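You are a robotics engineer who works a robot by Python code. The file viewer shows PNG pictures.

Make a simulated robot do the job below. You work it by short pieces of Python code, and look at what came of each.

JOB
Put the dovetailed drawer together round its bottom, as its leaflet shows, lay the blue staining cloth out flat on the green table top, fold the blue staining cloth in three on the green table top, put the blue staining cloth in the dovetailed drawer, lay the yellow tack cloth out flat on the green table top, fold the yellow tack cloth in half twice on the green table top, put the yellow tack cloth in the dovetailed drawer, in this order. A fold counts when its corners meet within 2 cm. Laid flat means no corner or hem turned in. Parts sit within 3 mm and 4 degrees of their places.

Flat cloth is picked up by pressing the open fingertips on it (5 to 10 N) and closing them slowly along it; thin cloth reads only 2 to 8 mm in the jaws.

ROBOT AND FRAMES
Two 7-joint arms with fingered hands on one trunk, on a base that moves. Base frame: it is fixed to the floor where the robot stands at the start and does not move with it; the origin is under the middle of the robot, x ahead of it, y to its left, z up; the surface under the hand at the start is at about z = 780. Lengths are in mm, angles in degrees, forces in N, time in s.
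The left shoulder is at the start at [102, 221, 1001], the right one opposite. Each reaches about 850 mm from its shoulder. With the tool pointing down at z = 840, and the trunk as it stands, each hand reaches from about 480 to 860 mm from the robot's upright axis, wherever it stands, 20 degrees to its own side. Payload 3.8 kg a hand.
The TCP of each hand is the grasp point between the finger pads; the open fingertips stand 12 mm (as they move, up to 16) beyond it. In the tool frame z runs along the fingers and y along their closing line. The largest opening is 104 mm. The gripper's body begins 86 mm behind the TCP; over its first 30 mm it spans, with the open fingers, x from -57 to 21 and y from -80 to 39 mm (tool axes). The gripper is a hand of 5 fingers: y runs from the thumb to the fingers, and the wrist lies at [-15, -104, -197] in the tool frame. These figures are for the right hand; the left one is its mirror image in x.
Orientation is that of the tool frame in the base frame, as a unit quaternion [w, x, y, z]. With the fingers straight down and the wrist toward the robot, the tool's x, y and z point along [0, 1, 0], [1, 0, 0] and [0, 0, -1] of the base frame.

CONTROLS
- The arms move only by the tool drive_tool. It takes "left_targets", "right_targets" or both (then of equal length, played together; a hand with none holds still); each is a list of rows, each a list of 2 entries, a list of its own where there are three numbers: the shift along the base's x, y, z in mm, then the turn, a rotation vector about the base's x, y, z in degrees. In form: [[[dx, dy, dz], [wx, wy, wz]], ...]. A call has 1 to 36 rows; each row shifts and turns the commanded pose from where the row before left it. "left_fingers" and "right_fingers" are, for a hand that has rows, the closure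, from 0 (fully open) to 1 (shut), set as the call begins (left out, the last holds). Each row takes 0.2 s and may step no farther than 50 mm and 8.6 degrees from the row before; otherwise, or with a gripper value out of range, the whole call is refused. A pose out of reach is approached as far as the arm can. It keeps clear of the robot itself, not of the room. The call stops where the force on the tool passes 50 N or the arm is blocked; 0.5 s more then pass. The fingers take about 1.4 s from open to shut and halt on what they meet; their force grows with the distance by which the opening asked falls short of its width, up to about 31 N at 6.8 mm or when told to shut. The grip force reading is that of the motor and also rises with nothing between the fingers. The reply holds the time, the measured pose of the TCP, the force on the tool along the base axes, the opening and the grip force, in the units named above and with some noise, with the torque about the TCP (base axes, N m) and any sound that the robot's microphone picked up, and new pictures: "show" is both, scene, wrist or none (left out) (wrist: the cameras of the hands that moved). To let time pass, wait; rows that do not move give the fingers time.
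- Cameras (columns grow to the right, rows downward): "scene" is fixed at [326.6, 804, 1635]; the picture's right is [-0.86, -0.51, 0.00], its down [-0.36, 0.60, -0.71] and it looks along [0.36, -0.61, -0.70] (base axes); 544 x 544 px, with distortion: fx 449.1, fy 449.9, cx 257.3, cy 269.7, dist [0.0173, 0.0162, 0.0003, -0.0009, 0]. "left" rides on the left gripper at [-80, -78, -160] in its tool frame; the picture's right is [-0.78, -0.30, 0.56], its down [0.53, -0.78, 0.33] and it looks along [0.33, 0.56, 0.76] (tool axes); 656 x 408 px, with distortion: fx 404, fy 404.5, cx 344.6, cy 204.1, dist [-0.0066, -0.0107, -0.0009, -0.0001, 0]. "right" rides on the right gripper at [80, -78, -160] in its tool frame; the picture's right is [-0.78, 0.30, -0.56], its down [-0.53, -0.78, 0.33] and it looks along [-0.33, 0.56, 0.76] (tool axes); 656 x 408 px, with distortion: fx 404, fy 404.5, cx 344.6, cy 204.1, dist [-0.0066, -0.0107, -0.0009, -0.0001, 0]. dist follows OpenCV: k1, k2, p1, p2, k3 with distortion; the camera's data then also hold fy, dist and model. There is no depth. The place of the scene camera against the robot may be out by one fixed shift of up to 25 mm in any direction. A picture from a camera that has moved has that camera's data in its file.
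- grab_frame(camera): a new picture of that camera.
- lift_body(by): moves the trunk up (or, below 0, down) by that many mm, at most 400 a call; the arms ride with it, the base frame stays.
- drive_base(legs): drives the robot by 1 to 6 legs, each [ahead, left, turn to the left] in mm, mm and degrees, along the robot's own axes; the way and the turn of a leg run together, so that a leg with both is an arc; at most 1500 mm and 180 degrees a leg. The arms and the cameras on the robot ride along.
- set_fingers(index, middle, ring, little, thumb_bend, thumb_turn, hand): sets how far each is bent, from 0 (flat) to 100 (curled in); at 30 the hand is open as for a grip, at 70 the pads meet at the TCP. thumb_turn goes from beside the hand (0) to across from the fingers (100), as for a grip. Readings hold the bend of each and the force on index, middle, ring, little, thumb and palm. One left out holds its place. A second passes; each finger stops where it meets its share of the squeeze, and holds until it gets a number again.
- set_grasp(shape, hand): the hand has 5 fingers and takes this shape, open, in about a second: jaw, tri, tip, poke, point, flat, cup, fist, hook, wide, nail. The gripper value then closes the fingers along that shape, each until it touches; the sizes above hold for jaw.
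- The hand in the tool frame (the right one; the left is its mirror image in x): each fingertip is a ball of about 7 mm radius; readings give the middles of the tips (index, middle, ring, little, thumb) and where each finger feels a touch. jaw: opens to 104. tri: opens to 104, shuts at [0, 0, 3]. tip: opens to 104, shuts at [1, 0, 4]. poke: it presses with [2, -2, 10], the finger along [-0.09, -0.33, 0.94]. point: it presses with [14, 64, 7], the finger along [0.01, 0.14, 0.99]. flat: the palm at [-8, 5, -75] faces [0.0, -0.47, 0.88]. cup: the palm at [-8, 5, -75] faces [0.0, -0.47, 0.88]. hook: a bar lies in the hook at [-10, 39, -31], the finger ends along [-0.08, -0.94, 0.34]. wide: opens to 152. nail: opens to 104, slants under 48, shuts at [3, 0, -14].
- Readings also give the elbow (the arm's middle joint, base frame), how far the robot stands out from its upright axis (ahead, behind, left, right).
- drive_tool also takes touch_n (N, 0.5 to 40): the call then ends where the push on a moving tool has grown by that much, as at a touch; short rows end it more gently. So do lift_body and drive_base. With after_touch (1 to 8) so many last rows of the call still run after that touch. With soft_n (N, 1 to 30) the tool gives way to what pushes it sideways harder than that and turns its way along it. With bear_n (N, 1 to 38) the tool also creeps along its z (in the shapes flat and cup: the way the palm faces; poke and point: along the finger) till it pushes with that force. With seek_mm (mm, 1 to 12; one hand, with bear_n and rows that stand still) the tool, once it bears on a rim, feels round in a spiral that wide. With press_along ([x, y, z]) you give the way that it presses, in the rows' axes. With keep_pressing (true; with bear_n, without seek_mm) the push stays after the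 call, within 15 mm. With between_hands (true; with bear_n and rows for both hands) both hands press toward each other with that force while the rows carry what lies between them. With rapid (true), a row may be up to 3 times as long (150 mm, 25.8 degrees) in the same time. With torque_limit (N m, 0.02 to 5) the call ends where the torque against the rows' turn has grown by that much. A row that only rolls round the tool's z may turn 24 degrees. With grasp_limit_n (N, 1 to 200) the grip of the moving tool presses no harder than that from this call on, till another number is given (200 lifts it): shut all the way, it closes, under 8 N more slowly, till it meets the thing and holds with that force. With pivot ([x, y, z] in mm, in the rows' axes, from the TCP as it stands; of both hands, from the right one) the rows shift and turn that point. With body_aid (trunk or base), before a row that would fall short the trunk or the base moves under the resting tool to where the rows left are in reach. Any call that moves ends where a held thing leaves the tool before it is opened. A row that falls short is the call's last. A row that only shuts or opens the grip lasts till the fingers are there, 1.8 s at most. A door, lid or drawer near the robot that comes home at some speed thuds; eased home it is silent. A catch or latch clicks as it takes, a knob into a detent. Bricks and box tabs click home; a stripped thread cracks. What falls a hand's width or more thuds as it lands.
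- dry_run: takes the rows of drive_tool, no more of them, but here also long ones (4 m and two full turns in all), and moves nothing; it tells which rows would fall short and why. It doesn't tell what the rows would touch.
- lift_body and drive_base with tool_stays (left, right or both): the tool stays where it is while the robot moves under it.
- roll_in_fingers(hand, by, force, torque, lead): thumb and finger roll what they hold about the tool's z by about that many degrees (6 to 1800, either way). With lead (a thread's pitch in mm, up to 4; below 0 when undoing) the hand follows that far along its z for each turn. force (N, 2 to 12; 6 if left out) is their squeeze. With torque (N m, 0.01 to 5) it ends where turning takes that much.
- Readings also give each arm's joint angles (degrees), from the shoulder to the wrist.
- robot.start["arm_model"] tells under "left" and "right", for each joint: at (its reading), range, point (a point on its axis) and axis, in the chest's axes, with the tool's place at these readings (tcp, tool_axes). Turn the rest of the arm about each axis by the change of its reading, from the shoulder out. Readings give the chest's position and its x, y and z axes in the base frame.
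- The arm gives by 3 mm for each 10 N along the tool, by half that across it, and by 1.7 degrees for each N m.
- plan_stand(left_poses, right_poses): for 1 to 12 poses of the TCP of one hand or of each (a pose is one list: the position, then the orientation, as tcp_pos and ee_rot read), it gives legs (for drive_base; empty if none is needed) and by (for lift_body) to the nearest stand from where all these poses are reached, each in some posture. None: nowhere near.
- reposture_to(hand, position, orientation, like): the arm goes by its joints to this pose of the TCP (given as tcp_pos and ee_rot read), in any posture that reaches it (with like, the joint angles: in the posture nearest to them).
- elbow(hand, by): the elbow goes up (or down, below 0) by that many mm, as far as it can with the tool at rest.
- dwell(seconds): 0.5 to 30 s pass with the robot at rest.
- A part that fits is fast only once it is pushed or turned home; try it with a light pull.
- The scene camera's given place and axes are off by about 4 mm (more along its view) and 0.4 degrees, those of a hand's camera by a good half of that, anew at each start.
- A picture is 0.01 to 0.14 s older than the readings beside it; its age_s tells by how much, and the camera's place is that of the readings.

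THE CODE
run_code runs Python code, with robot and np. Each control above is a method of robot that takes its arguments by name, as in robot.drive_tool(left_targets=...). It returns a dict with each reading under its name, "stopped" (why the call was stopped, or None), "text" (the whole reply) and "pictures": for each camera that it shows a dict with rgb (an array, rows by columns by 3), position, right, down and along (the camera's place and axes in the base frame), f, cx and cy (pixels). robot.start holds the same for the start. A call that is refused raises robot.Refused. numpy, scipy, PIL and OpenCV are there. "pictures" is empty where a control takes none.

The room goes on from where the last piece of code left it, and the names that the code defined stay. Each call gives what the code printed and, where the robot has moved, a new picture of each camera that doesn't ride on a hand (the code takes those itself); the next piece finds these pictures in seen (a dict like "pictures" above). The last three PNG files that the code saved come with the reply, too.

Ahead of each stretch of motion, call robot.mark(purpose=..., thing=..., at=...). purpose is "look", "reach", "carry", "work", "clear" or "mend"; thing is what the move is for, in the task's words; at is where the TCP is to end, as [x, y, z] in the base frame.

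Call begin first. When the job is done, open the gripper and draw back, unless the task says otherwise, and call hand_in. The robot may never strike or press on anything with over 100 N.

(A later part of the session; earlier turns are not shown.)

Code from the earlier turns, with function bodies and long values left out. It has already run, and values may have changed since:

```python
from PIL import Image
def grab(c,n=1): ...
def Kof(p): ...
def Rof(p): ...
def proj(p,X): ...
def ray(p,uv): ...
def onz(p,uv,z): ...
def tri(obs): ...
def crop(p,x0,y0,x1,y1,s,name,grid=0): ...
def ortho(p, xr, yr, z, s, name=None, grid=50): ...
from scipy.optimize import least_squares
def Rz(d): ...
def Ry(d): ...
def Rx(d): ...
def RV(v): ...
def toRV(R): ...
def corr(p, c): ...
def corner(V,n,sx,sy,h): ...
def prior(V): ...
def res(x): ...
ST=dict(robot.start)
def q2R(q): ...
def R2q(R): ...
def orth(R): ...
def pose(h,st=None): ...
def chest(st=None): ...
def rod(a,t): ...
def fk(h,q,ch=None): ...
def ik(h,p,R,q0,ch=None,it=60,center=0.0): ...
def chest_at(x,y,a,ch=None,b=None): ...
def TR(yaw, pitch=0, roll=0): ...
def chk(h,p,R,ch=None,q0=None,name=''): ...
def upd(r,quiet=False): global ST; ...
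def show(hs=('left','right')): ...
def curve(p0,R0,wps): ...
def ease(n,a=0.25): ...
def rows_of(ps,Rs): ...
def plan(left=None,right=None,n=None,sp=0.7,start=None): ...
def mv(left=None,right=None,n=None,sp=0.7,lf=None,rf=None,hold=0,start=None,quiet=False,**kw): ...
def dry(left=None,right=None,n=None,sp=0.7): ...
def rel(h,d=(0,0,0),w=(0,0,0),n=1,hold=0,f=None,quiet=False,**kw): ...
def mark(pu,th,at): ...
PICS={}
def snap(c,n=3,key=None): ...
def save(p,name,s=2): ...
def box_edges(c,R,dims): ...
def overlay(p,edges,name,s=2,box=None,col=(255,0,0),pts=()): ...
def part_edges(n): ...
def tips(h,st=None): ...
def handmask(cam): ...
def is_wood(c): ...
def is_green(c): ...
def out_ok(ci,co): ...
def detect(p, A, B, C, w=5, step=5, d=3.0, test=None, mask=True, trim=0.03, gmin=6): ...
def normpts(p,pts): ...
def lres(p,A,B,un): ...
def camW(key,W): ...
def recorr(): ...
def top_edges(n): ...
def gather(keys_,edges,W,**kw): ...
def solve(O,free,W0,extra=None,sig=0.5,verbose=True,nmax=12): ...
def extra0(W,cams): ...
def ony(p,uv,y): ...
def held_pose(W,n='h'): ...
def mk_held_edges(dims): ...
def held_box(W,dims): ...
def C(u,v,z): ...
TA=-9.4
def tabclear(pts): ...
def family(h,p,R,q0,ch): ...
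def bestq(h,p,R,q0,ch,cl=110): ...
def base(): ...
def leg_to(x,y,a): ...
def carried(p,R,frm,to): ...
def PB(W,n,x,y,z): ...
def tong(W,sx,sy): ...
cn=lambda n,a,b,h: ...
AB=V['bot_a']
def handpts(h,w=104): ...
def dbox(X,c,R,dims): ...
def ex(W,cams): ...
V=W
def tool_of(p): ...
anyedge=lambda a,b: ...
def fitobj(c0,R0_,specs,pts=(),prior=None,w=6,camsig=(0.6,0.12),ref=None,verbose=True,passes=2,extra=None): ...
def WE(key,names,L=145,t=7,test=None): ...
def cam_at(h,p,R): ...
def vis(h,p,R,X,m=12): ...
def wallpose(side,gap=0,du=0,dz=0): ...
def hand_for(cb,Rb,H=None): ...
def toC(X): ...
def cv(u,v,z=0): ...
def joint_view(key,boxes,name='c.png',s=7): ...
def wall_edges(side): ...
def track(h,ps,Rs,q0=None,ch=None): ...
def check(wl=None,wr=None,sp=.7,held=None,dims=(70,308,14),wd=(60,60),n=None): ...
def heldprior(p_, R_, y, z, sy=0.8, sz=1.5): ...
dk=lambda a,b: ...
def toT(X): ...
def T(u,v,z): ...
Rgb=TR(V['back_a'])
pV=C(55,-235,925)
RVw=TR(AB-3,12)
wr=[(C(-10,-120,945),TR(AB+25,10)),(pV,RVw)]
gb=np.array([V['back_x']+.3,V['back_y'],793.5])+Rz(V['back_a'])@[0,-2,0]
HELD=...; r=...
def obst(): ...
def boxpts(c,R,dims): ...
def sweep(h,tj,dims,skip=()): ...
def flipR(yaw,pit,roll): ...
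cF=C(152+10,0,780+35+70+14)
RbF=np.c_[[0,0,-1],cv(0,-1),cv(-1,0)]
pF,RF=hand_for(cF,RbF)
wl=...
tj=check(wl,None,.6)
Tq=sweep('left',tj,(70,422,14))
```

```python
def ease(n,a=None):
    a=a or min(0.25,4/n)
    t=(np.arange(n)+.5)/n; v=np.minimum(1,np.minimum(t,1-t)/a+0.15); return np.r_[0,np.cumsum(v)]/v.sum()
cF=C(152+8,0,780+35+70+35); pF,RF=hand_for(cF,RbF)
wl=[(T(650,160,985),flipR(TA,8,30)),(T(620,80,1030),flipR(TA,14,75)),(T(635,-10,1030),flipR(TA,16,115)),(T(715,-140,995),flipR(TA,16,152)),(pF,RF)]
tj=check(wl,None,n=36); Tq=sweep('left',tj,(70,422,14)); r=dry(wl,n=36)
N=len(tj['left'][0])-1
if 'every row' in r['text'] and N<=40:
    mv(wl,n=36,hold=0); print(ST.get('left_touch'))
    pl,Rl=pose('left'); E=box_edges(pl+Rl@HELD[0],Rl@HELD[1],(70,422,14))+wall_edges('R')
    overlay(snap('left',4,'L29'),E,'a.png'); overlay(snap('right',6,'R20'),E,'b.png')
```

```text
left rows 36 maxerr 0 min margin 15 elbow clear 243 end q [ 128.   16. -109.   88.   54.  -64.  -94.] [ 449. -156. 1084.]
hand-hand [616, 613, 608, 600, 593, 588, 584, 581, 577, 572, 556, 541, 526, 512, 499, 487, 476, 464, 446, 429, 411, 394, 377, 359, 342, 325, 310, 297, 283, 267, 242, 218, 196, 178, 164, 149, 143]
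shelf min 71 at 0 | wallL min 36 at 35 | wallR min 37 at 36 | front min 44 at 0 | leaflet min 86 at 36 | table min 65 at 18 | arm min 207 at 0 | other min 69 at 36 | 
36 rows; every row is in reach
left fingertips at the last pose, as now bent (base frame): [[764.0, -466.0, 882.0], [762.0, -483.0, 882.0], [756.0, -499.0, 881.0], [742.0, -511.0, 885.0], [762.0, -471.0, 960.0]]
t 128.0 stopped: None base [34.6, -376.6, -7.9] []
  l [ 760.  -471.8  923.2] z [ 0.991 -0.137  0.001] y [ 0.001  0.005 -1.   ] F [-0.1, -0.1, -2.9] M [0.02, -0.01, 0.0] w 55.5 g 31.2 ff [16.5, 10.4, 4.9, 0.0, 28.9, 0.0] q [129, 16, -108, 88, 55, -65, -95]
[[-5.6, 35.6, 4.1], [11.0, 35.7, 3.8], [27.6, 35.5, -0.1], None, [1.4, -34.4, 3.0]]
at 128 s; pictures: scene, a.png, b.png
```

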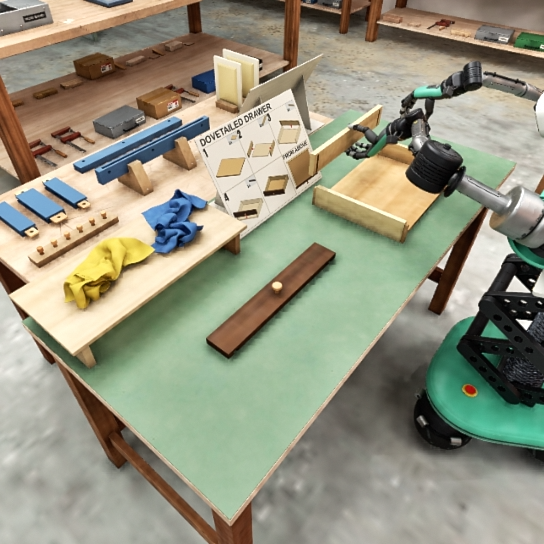

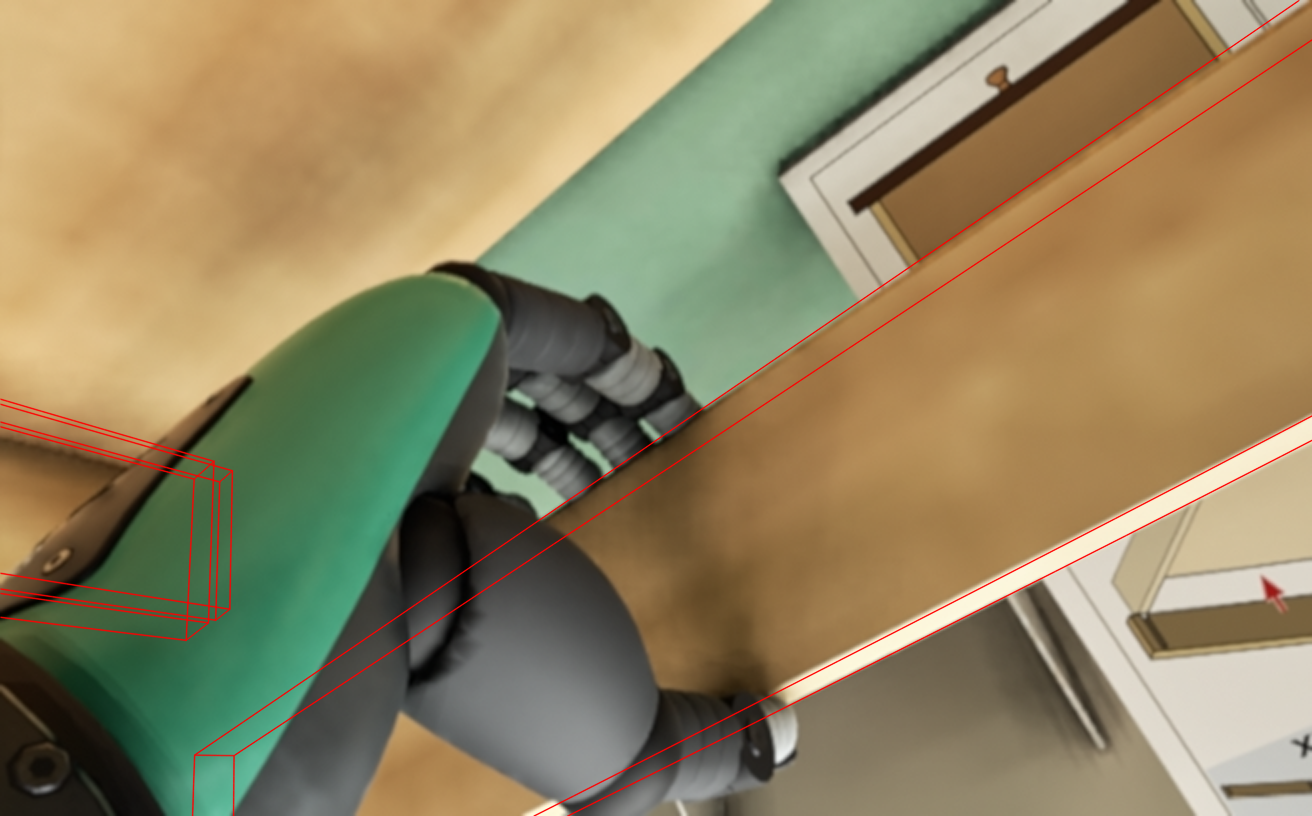

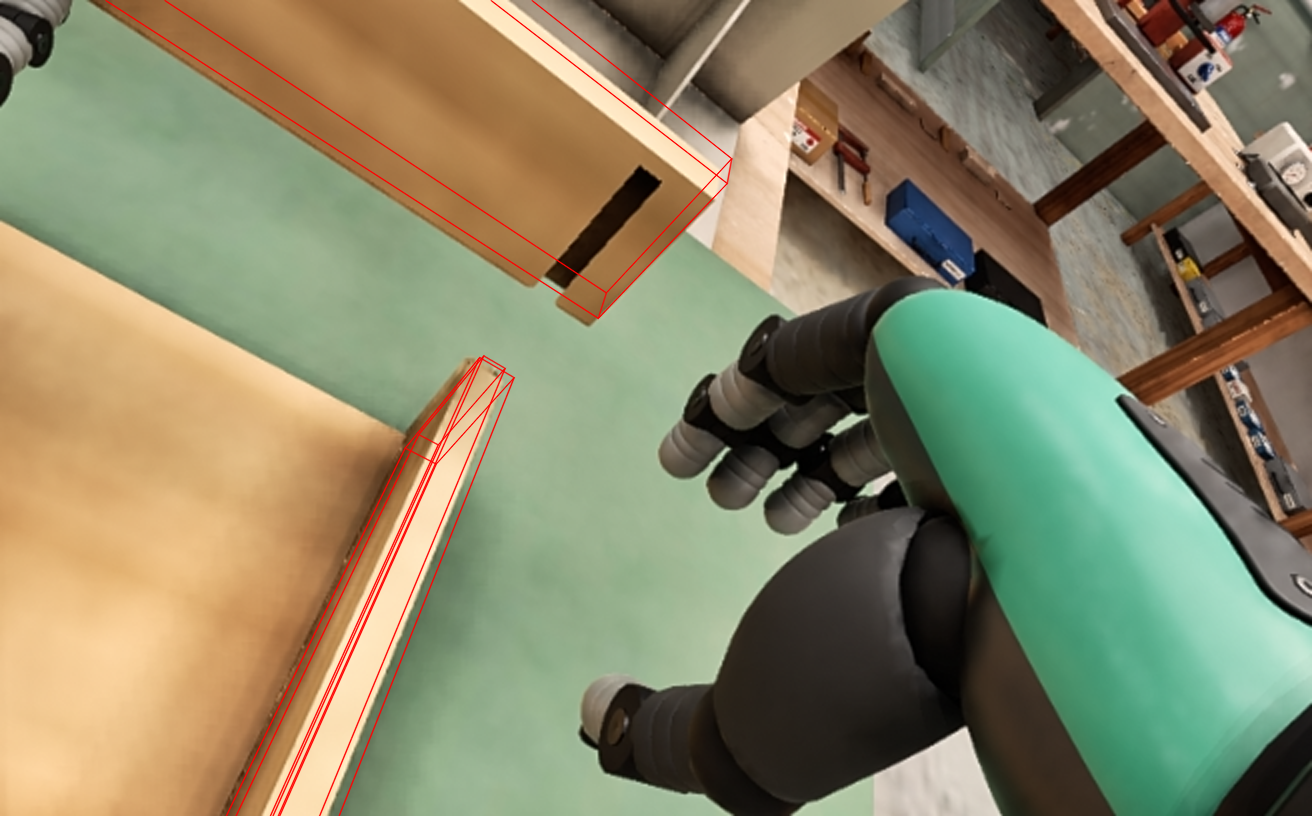

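```python
def register(key,specs,pts=(),w=7,sig=(1.2,.15),verbose=True):
    p=PICS[key]; x=np.zeros(6)
    for ps in range(3):
        q=corr(p,x); O=[]
        for s in specs:
            d=detect(q,s[0],s[1],s[2],w=w if ps==0 else 2.5,test=s[3] if len(s)>3 else anyedge,gmin=3,d=2.5)
            if len(d)>=2: O.append((s[0],s[1],normpts(p,d)))
        sg=2. if ps<2 else .5
        def f(x):
            q=corr(p,x); r=[x/np.repeat(sig,3)]
            for A,B,u in O:
                d=lres(q,A,B,u)/sg; r.append(np.sign(d)*np.sqrt(2*np.log1p(d*d/2))*min(1,np.sqrt(8/len(d))))
            for X,uv in pts: r.append((proj(q,X)[0]-uv)/.6)
            return np.concatenate(r)
        x=least_squares(f,x).x
    q=corr(p,x)
    if verbose: print(key,'corr',x.round(2),[(len(u),round(float(np.median(lres(q,A,B,u))),1)) for A,B,u in O],[(proj(q,X)[0]-uv).round(1).tolist() for X,uv in pts])
    PICS[key]=q; return q
wg=lambda a,b: is_wood(a) and is_green(b)
br=lambda a,b: a[0]>150 and a.sum()>b.sum()+40
E_far=(C(145,-185,792),C(145,185,792),C(0,0,792),wg); E_near=(C(-145,-185,792),C(-145,185,792),C(0,0,792),lambda a,b:is_wood(a) and out_ok(a,b))
def E_top(s): return [(C(-145,s*185,850),C(145,s*185,850),C(0,s*192,850),br),(C(-145,s*199,850),C(145,s*199,850),C(0,s*192,850),br)]
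a=crop(PICS['R20'],195,135,315,235,6,'c.png',10); b=crop(PICS['R20'],290,55,410,155,6,'c.png',10); S4=snap('scene',6,'S4'); c_=crop(S4,295,125,355,225,6,'c.png',10)
Image.fromarray(np.hstack([a,b,c_])).save('c.png')
q=register('R20',[E_far]+E_top(-1)); overlay(q,part_edges('bot')+wall_edges('R'),'b.png',4,(100,100,400,330));
q=register('L29',[E_far]);
```

```text
R20 corr [ 2.09 -0.39  0.02  0.02  0.19  0.01] [(37, -0.0), (42, 0.1), (40, -0.2)] []
L29 corr [-0.29 -0.33 -0.14  0.03 -0.06  0.08] [(33, 0.0)] []
at 128 s; pictures: c.png, b.png
```

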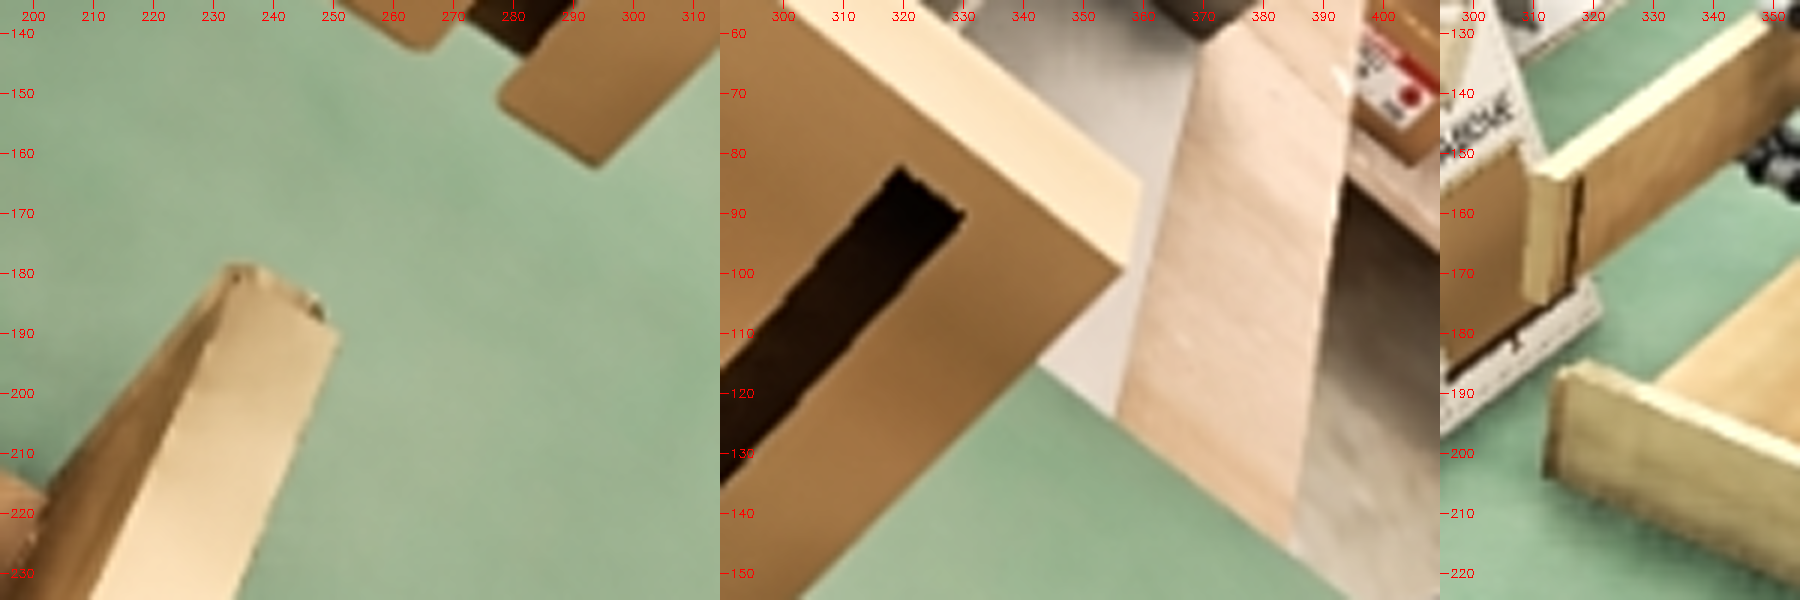

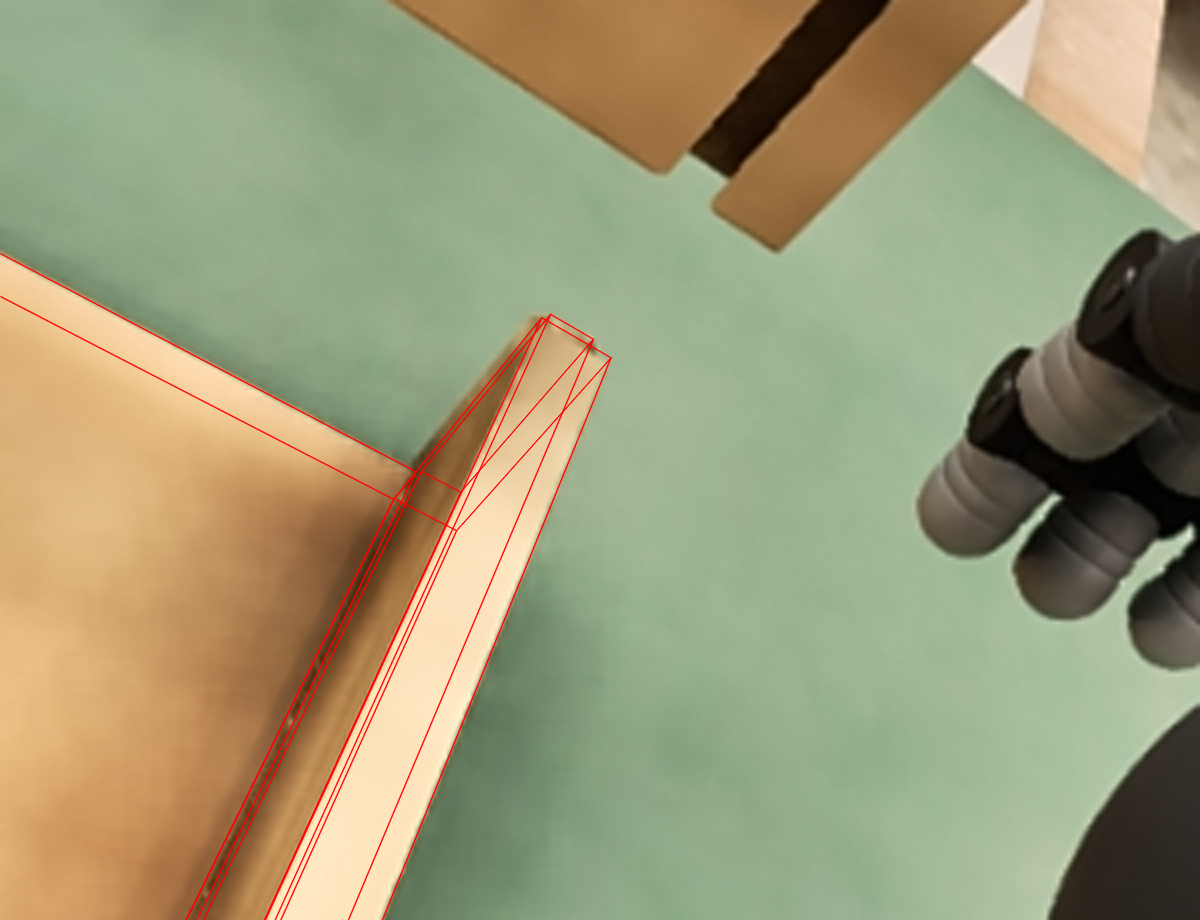

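```python
pl,Rl=pose('left'); c0=pl+Rl@HELD[0]+[0,0,-3]; R0_=Rl@HELD[1]
print(proj(PICS['S4'],[C(145,199,850),C(145,185,850),C(154,197,842),C(154,197,780)]))
pts=[('R20',(-35,211,7),(356.8,99.5)),('R20',(-35,211,-7),(359.7,85)),('R20',(35,211,7),(294,162.5))]
sp_=WE('R20','bi',211,test=wg)+WE('R20','ti:e',211,test=br)+WE('L29','ti:e to:e',211,test=br)+WE('L29','bi',211,test=lambda a,b:is_wood(a) and (is_green(b) or b.sum()>a.sum()+60))
c,R,cams=fitobj(c0,R0_@Rz(-0.8),sp_,pts,w=9,ref='R20',passes=3,prior=(4,3,4,3,3,3),camsig=(.8,.12))
print('centre',toC(c).round(1),'rot(u,v,z)',(toRV(R@RbF.T)@Rz(AB)).round(2))
for y in (-192,192): print('socket mouth',toC(c+R@[35,y,7]).round(1))
def onplane(p,uv,c,n): d=ray(p,uv); return p['position']+d*(((c-p['position'])@n)/(d@n))[:,None]
print(((onplane(cams['R20'],[(319.3,82),(330.3,90),(265,143.5),(277,151),(272,138.5),(282,144)],c+R@[0,0,7],R[:,2])-c)@R).round(1))
overlay(cams['R20'],box_edges(c,R,(70,422,14)),'a.png'); overlay(cams['L29'],box_edges(c,R,(70,422,14)),'b.png'); overlay(PICS['S4'],box_edges(c,R,(70,422,14))+wall_edges('L')+wall_edges('R'),'c.png',8,(295,95,475,245));
```

```text
[[315.75026485 185.67108825]
 [318.25601525 183.64103677]
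 [313.42498519 186.56910797]
 [311.81005872 203.11136037]]
shift [-2.5   0.9   1.3   0.34  2.3   0.51] sd [0.53 0.38 0.66 0.21 0.29 0.13] cams [-0.06 -0.03 -0.09  0.01 -0.04  0.01]
[('R20', 44, 0.1), ('R20', 23, -0.0), ('L29', 48, 0.0), ('L29', 47, -0.0), ('L29', 26, -0.0)] [[0.0, -0.5], [0.3, 0.7], [-0.6, 0.0]]
centre [[160.5   0.2 922.4]] rot(u,v,z) [ 0.6  -2.15 -0.22]
socket mouth [[155.5 192.6 889.2]]
socket mouth [[ 154.1 -191.4  885.1]]
[[-28.8 188.4   7. ]
 [-29.  196.1   7. ]
 [ 34.6 187.9   7. ]
 [ 34.3 197.2   7. ]
 [ 27.3 189.2   7. ]
 [ 26.5 196.5   7. ]]
at 128 s; pictures: a.png, b.png, c.png
```

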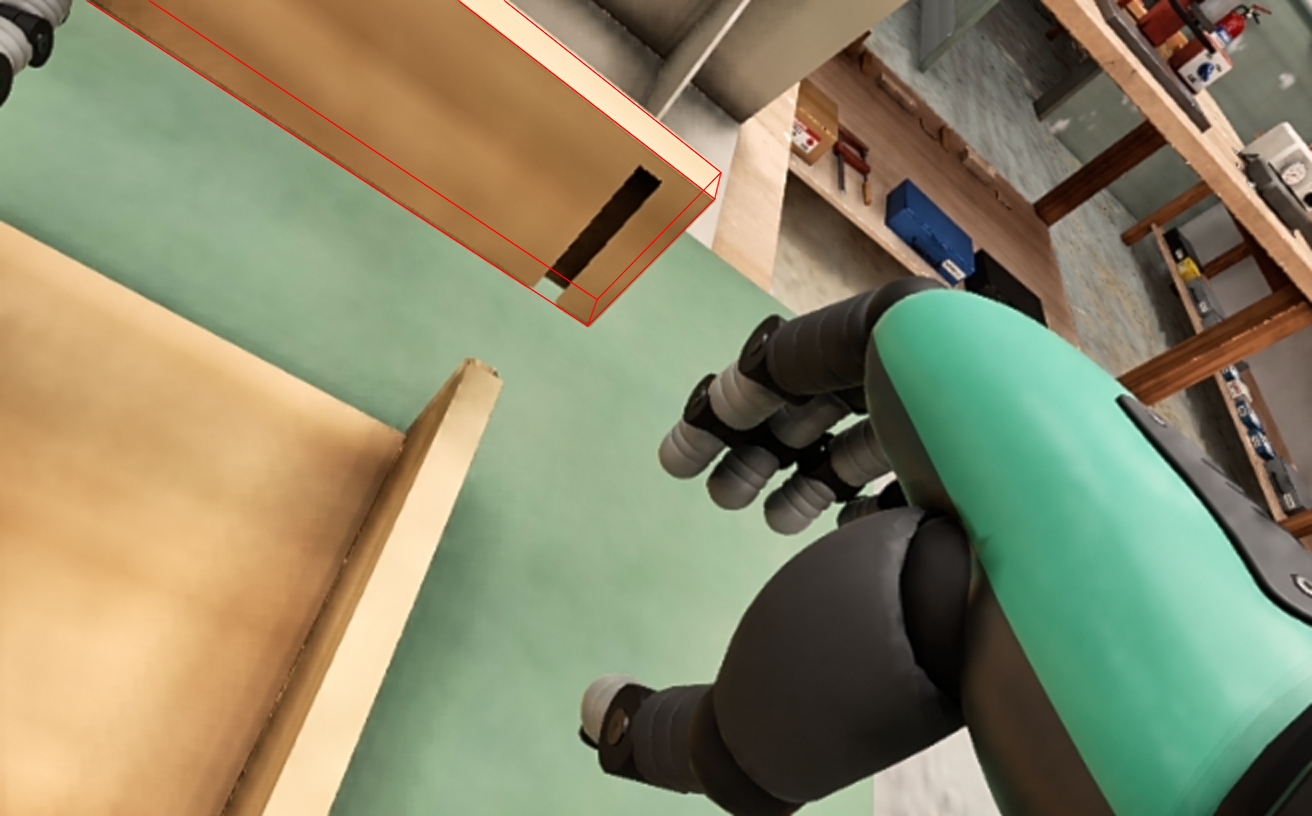

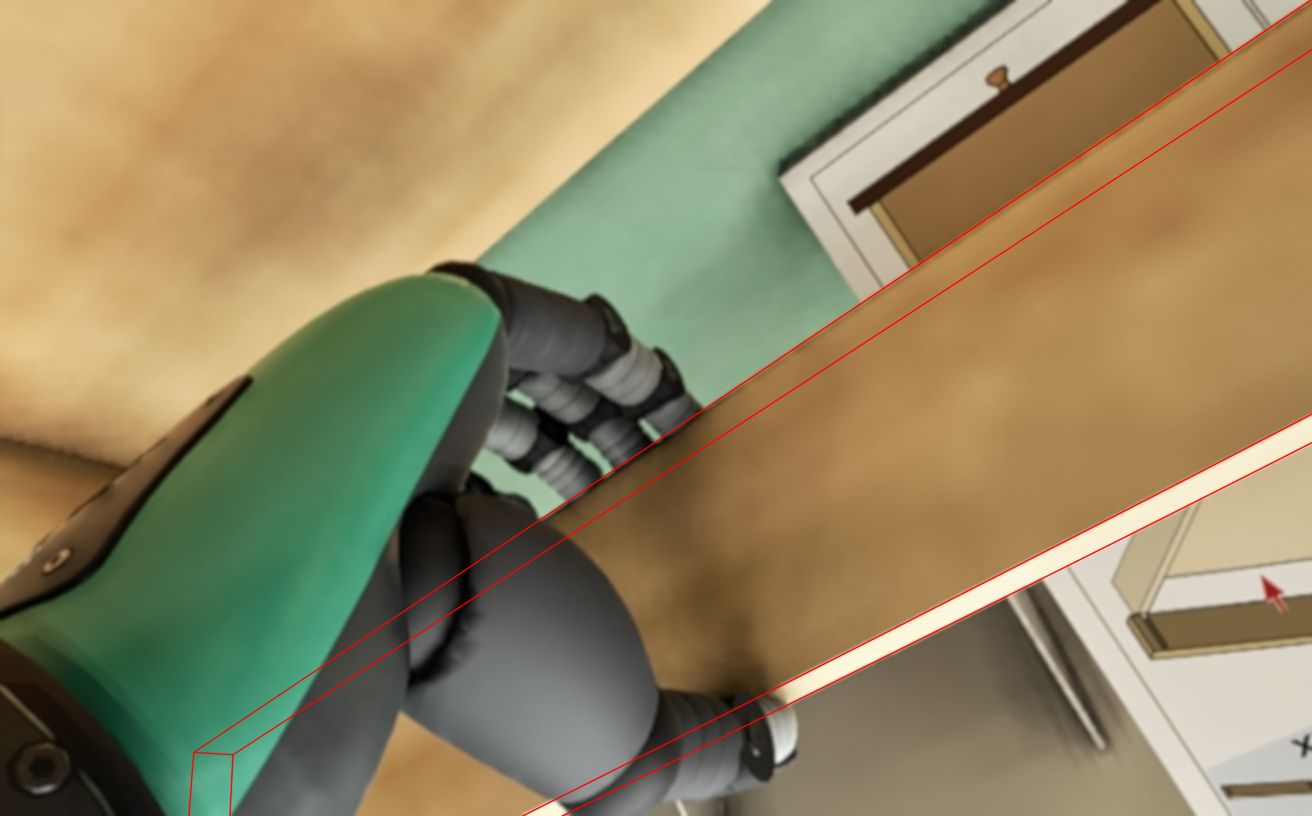

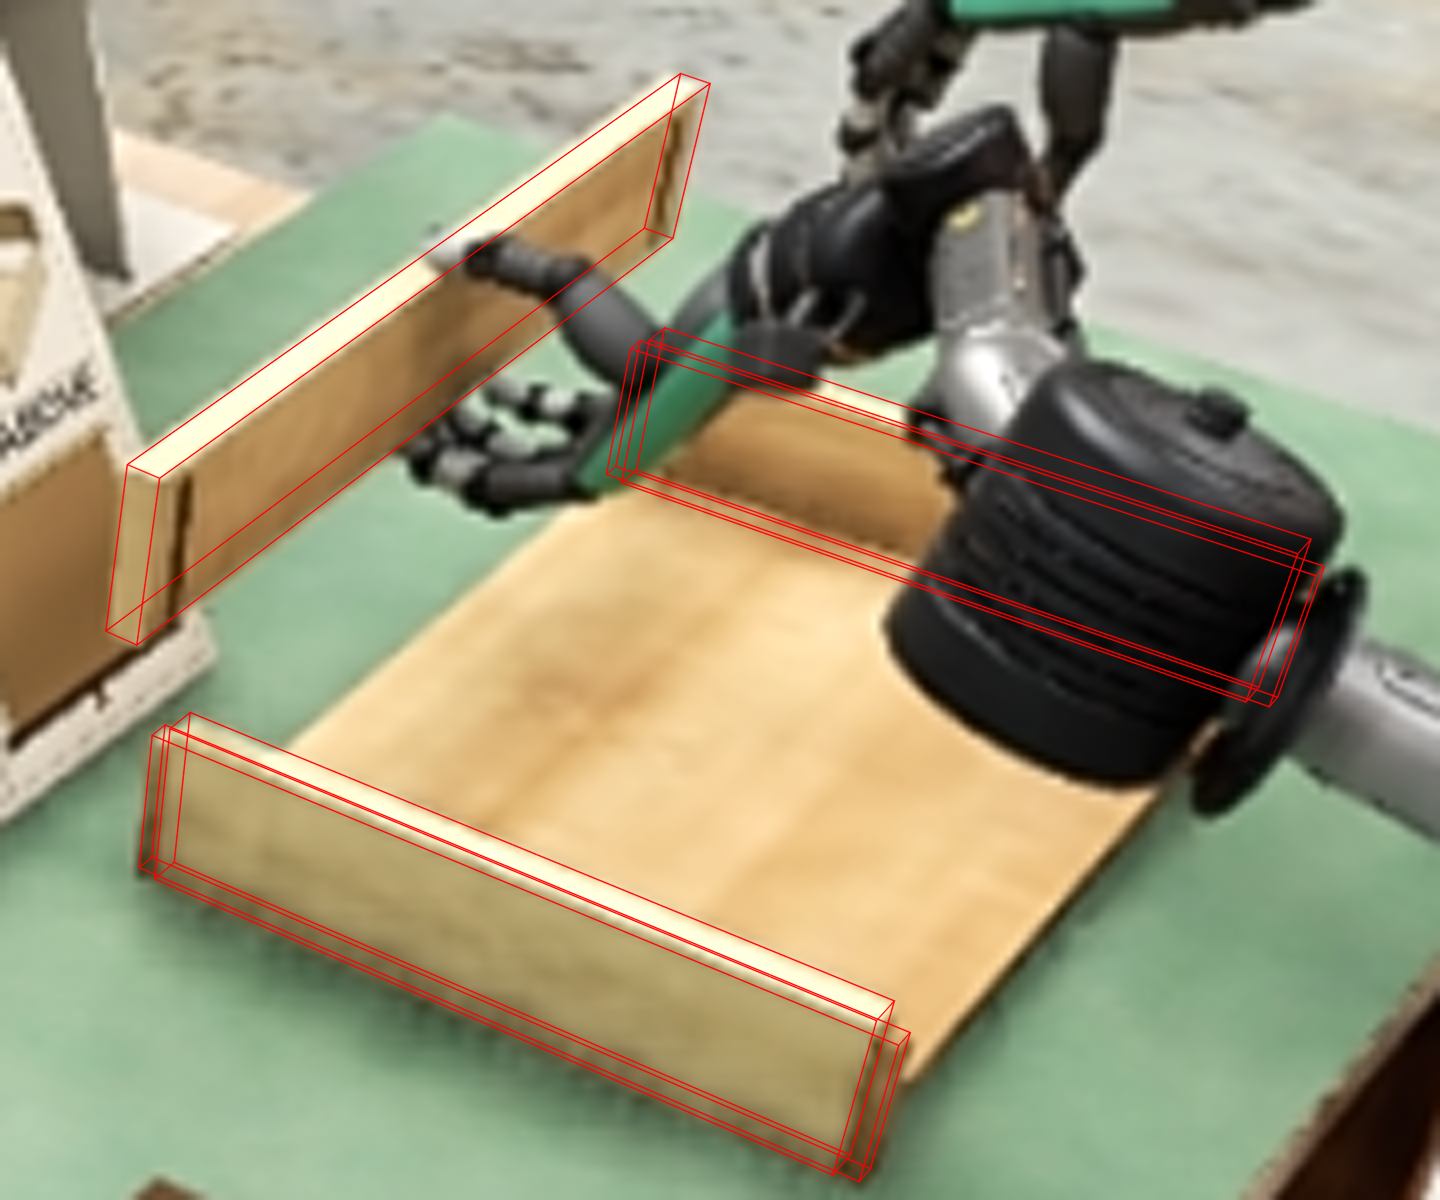

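```python
def move_obj(h,c,R,c1,R1,n=4,hold=2,**kw):
    # rigid move of the held thing from (c,R) to (c1,R1), as relative rows
    p_,R_=pose(h); Q=R1@R.T; d=c1+Q@(p_-c)-p_; w=toRV(Q); e=np.diff(ease(n))
    rows=[[(d*a).tolist(),(w*a).tolist()] for a in e]+[[[0,0,0],[0,0,0]]]*hold
    r=upd(robot.drive_tool(**{h+'_targets':rows},**kw),True); show([h]); return r
c1=C(153.2,0,780+35+70+2)
mark('work','drawer back',C(147,0,860))
move_obj('left',c,R,c1,RbF,n=5)
def fit_back(c1,R1,kr,kl,w=7,uv=None):
    snap('right',6,kr); snap('left',4,kl)
    register(kr,E_top(-1)+[E_far],w=9); register(kl,[E_far],w=6)
    sp_=WE(kr,'bi',211,test=wg)+WE(kr,'ti:e',211,test=br)+WE(kl,'ti:e to:e',211,test=br)+WE(kl,'bi',211,test=lambda a,b:is_wood(a) and (is_green(b) or b.sum()>a.sum()+60))
    dkk=lambda a,b: a.sum()>b.sum()+120
    sp_+=[(kr,(-27,188.6,7),(20,188.6,7),(0,0,7),dkk),(kr,(-27,196.2,7),(20,196.2,7),(0,211,7),dkk),(kr,(-35,211,7),(35,211,7),(0,0,7),anyedge),(kr,(-35,211,7),(-35,211,-7),(-35,0,0),br)]
    c,R,cams=fitobj(c1,R1,sp_,w=w,ref=kr,passes=3,prior=(2,2,2,1,1,1),camsig=(.8,.12))
    print('centre',toC(c).round(1),'rot(u,v,z)',(toRV(R@RbF.T)@Rz(AB)).round(2)); print('mouths',toC([c+R@[35,y,7] for y in(-192.4,192.4)]).round(1).tolist())
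    overlay(cams[kr],box_edges(c,R,(70,422,14)),'a.png',4,(120,40,420,300)); crop(cams[kr],190,120,320,250,8,'b.png',10)
    return c,R
c,R=fit_back(c1,RbF,'R21','L30')
overlay(snap('scene',6,'S5'),box_edges(c,R,(70,422,14))+wall_edges('L'),'c.png',14,(295,145,365,215));
```

```text
t 129.5 stopped: None base [34.6, -376.6, -7.9] []
  l [ 751.7 -472.3  886. ] z [ 0.99  -0.135 -0.035] y [-0.035  0.005 -0.999] F [-0.3, -0.6, -2.6] M [-0.04, 0.0, 0.01] w 55.6 g 31.3 ff [16.8, 9.5, 4.7, 0.0, 28.1, 0.0] q [126, 16, -110, 89, 54, -64, -92]
R21 corr [ 2.01 -0.47  0.04  0.02  0.18  0.01] [(42, 0.1), (38, -0.1), (37, -0.0)] []
L30 corr [-0.   -0.   -0.    0.02 -0.04  0.11] [(38, 0.0)] []
shift [ 0.21 -0.53  0.53  0.27  0.15  0.95] sd [0.5  0.19 0.54 0.18 0.23 0.13] cams [ 0.16  0.52 -0.52 -0.05 -0.02  0.02]
[('R21', 47, 0.0), ('R21', 37, -0.0), ('L30', 49, 0.1), ('L30', 48, 0.0), ('L30', 57, -0.0), ('R21', 11, 0.4), ('R21', 11, -0.2), ('R21', 15, -0.1), ('R21', 3, 0.1)] []
centre [[152.7   0.5 886.8]] rot(u,v,z) [-0.95 -0.15 -0.27]
mouths [[146.7, 192.4, 848.6], [144.9, -192.4, 855.0]]
at 130 s; pictures: scene, a.png, b.png, c.png
```

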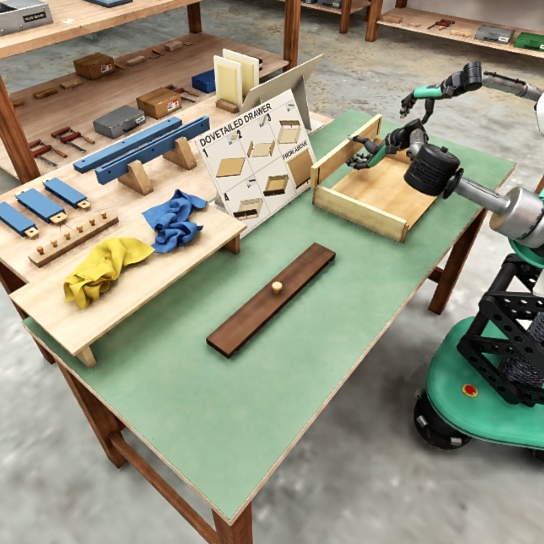

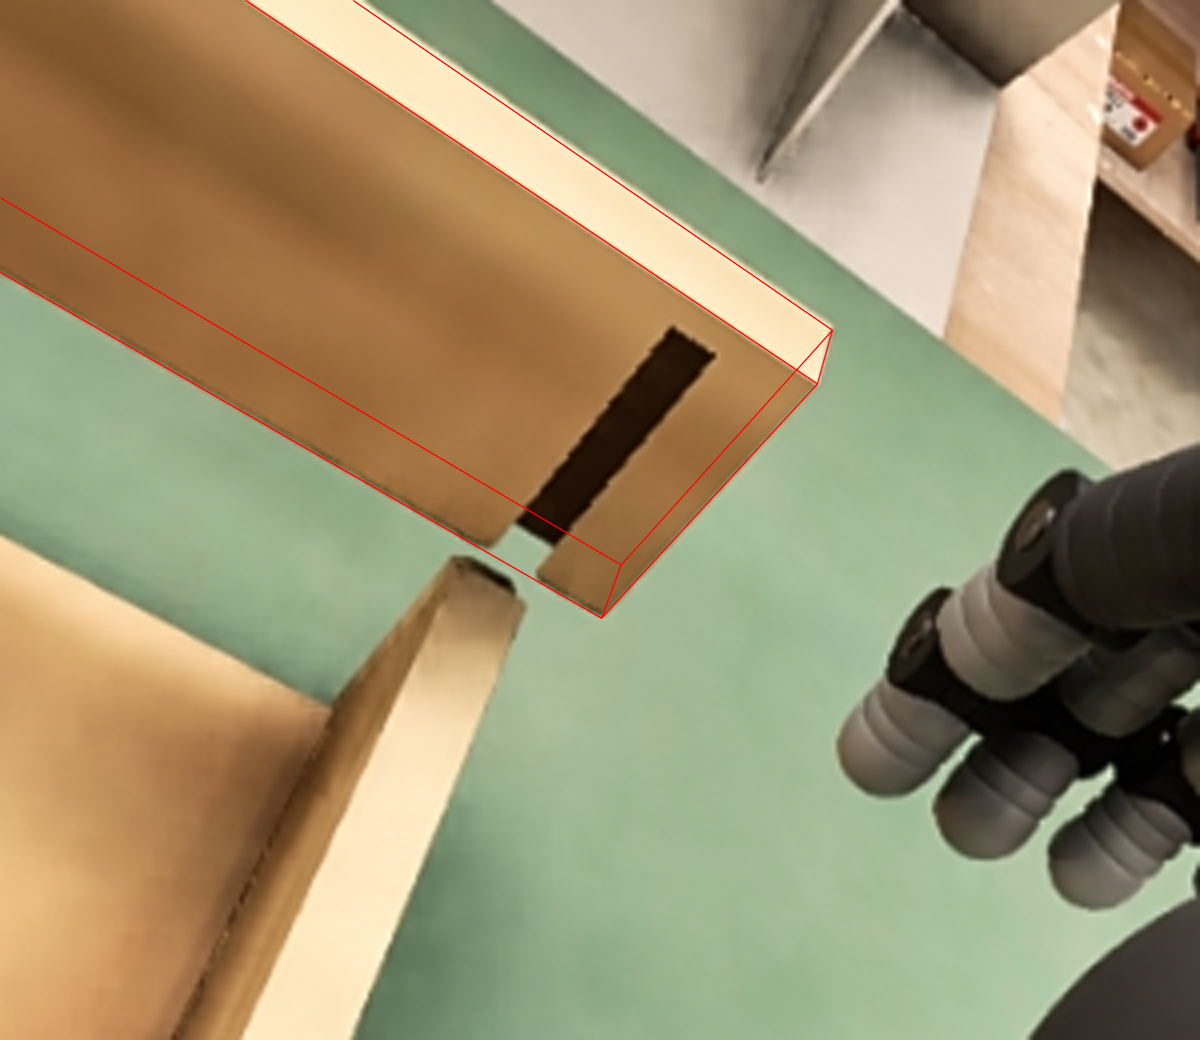

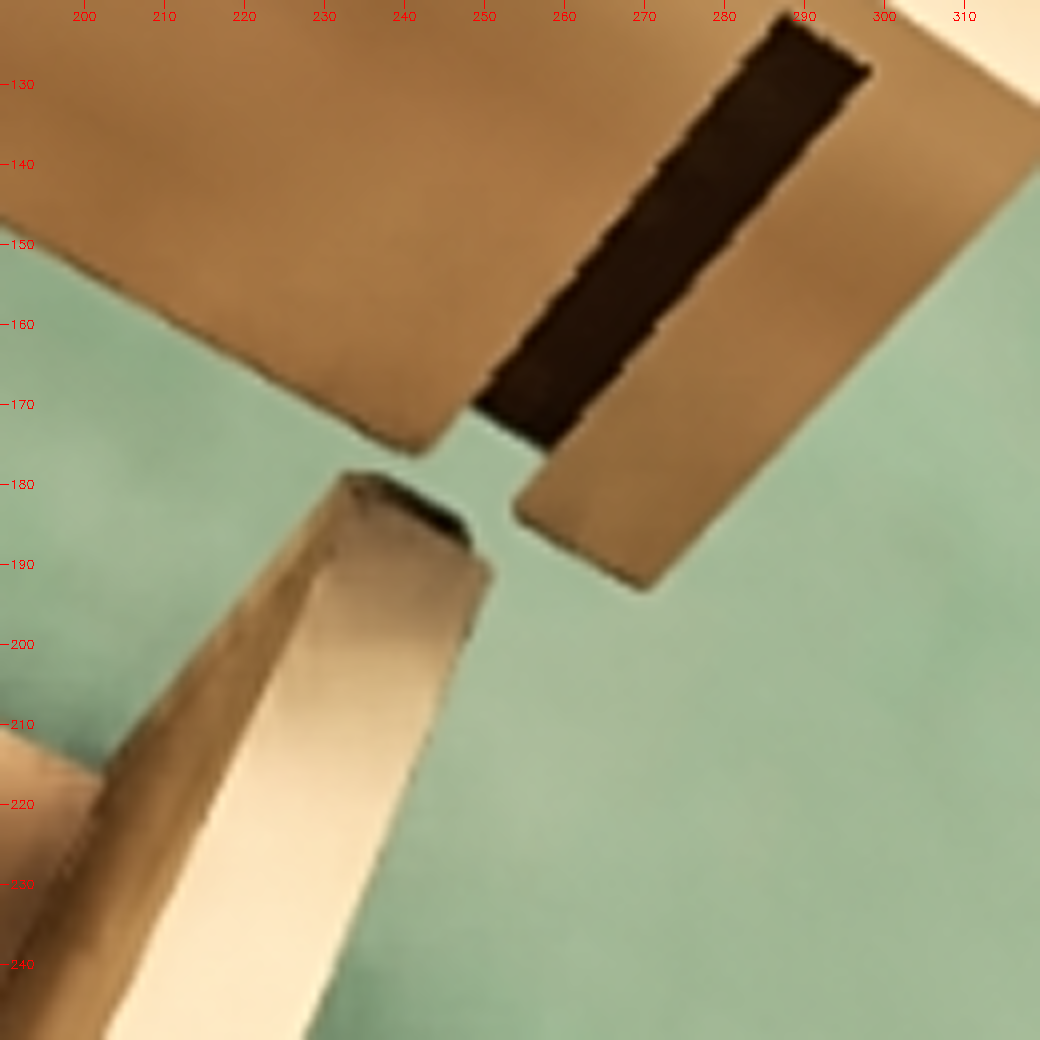

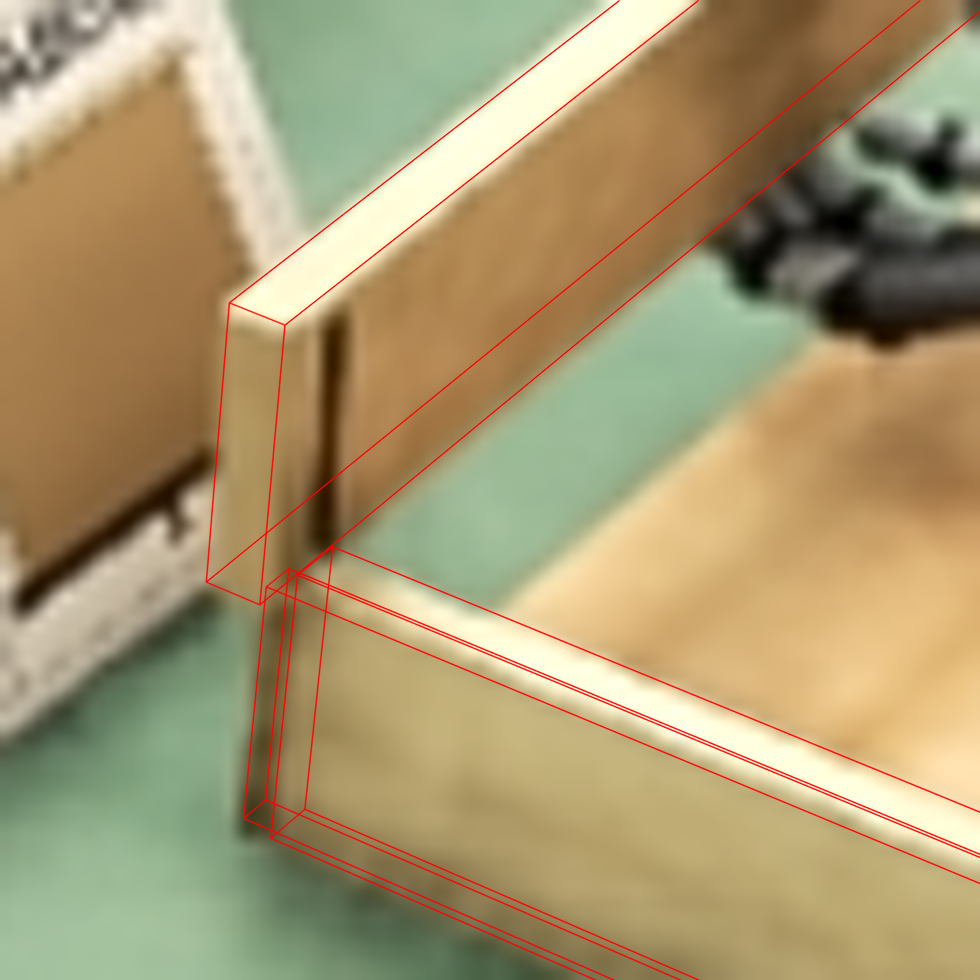

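```python
rows=[[cv(.35,0,0),(np.array(cv(.35,0,.12))).tolist()]]*2+[[cv(0,0,-2),[0,0,0]]]*9
r=upd(robot.drive_tool(left_targets=rows,touch_n=3)); print(ST.get('left_touch'))
dz=pose('left')[0][2]-886
c,R=fit_back(C(153,0.3,886.8+dz),RbF,'R22','L31')
overlay(snap('scene',6,'S6'),box_edges(c,R,(70,422,14))+wall_edges('L'),'c.png',14,(295,145,365,215));
```

```text
t 132.2 stopped: None base [34.6, -376.6, -7.9] []
  l [ 753.5 -472.5  868.2] z [ 0.991 -0.128 -0.032] y [-0.031  0.01  -0.999] F [0.3, 0.2, -3.4] M [0.0, 0.06, -0.02] w 55.6 g 31.2 ff [16.8, 9.3, 4.6, 0.0, 28.0, 0.0] q [125, 16, -111, 89, 52, -64, -90]
  r [ 624.4 -693.   924.9] z [ 0.198 -0.038 -0.979] y [ 0.961 -0.19   0.202] F [0.0, 0.1, -0.1] M [-0.01, 0.04, 0.0] w 49.0 g 0.2 ff [0.0, 0.0, 0.0, 0.0, 0.0, 0.1] q [106, 62, -69, 113, 57, -78, 53]
[[-6.0, 35.6, 4.0], [11.7, 35.0, 4.0], [28.2, 35.4, -0.5], None, [0.8, -34.6, 2.8]]
R22 corr [ 2.04 -0.42  0.12  0.02  0.18  0.01] [(42, 0.1), (39, -0.1), (37, -0.0)] []
L31 corr [ 0.24  0.31  0.05 -0.01 -0.    0.06] [(42, -0.0)] []
shift [ 0.44 -0.48 -0.47  0.28  0.32  0.9 ] sd [0.55 0.19 0.54 0.17 0.22 0.14] cams [ 0.31  0.92 -0.84 -0.07 -0.03 -0.04]
[('R22', 44, 0.1), ('R22', 43, -0.1), ('L31', 48, 0.2), ('L31', 48, -0.1), ('L31', 48, 0.0), ('R22', 10, 0.3), ('R22', 10, -0.2), ('R22', 14, -0.1), ('R22', 2, -0.0)] []
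centre [[153.5   0.8 868.6]] rot(u,v,z) [-0.9  -0.32 -0.28]
mouths [[147.6, 192.6, 830.5], [145.7, -192.1, 836.5]]
at 132 s; pictures: scene, a.png, b.png, c.png
```

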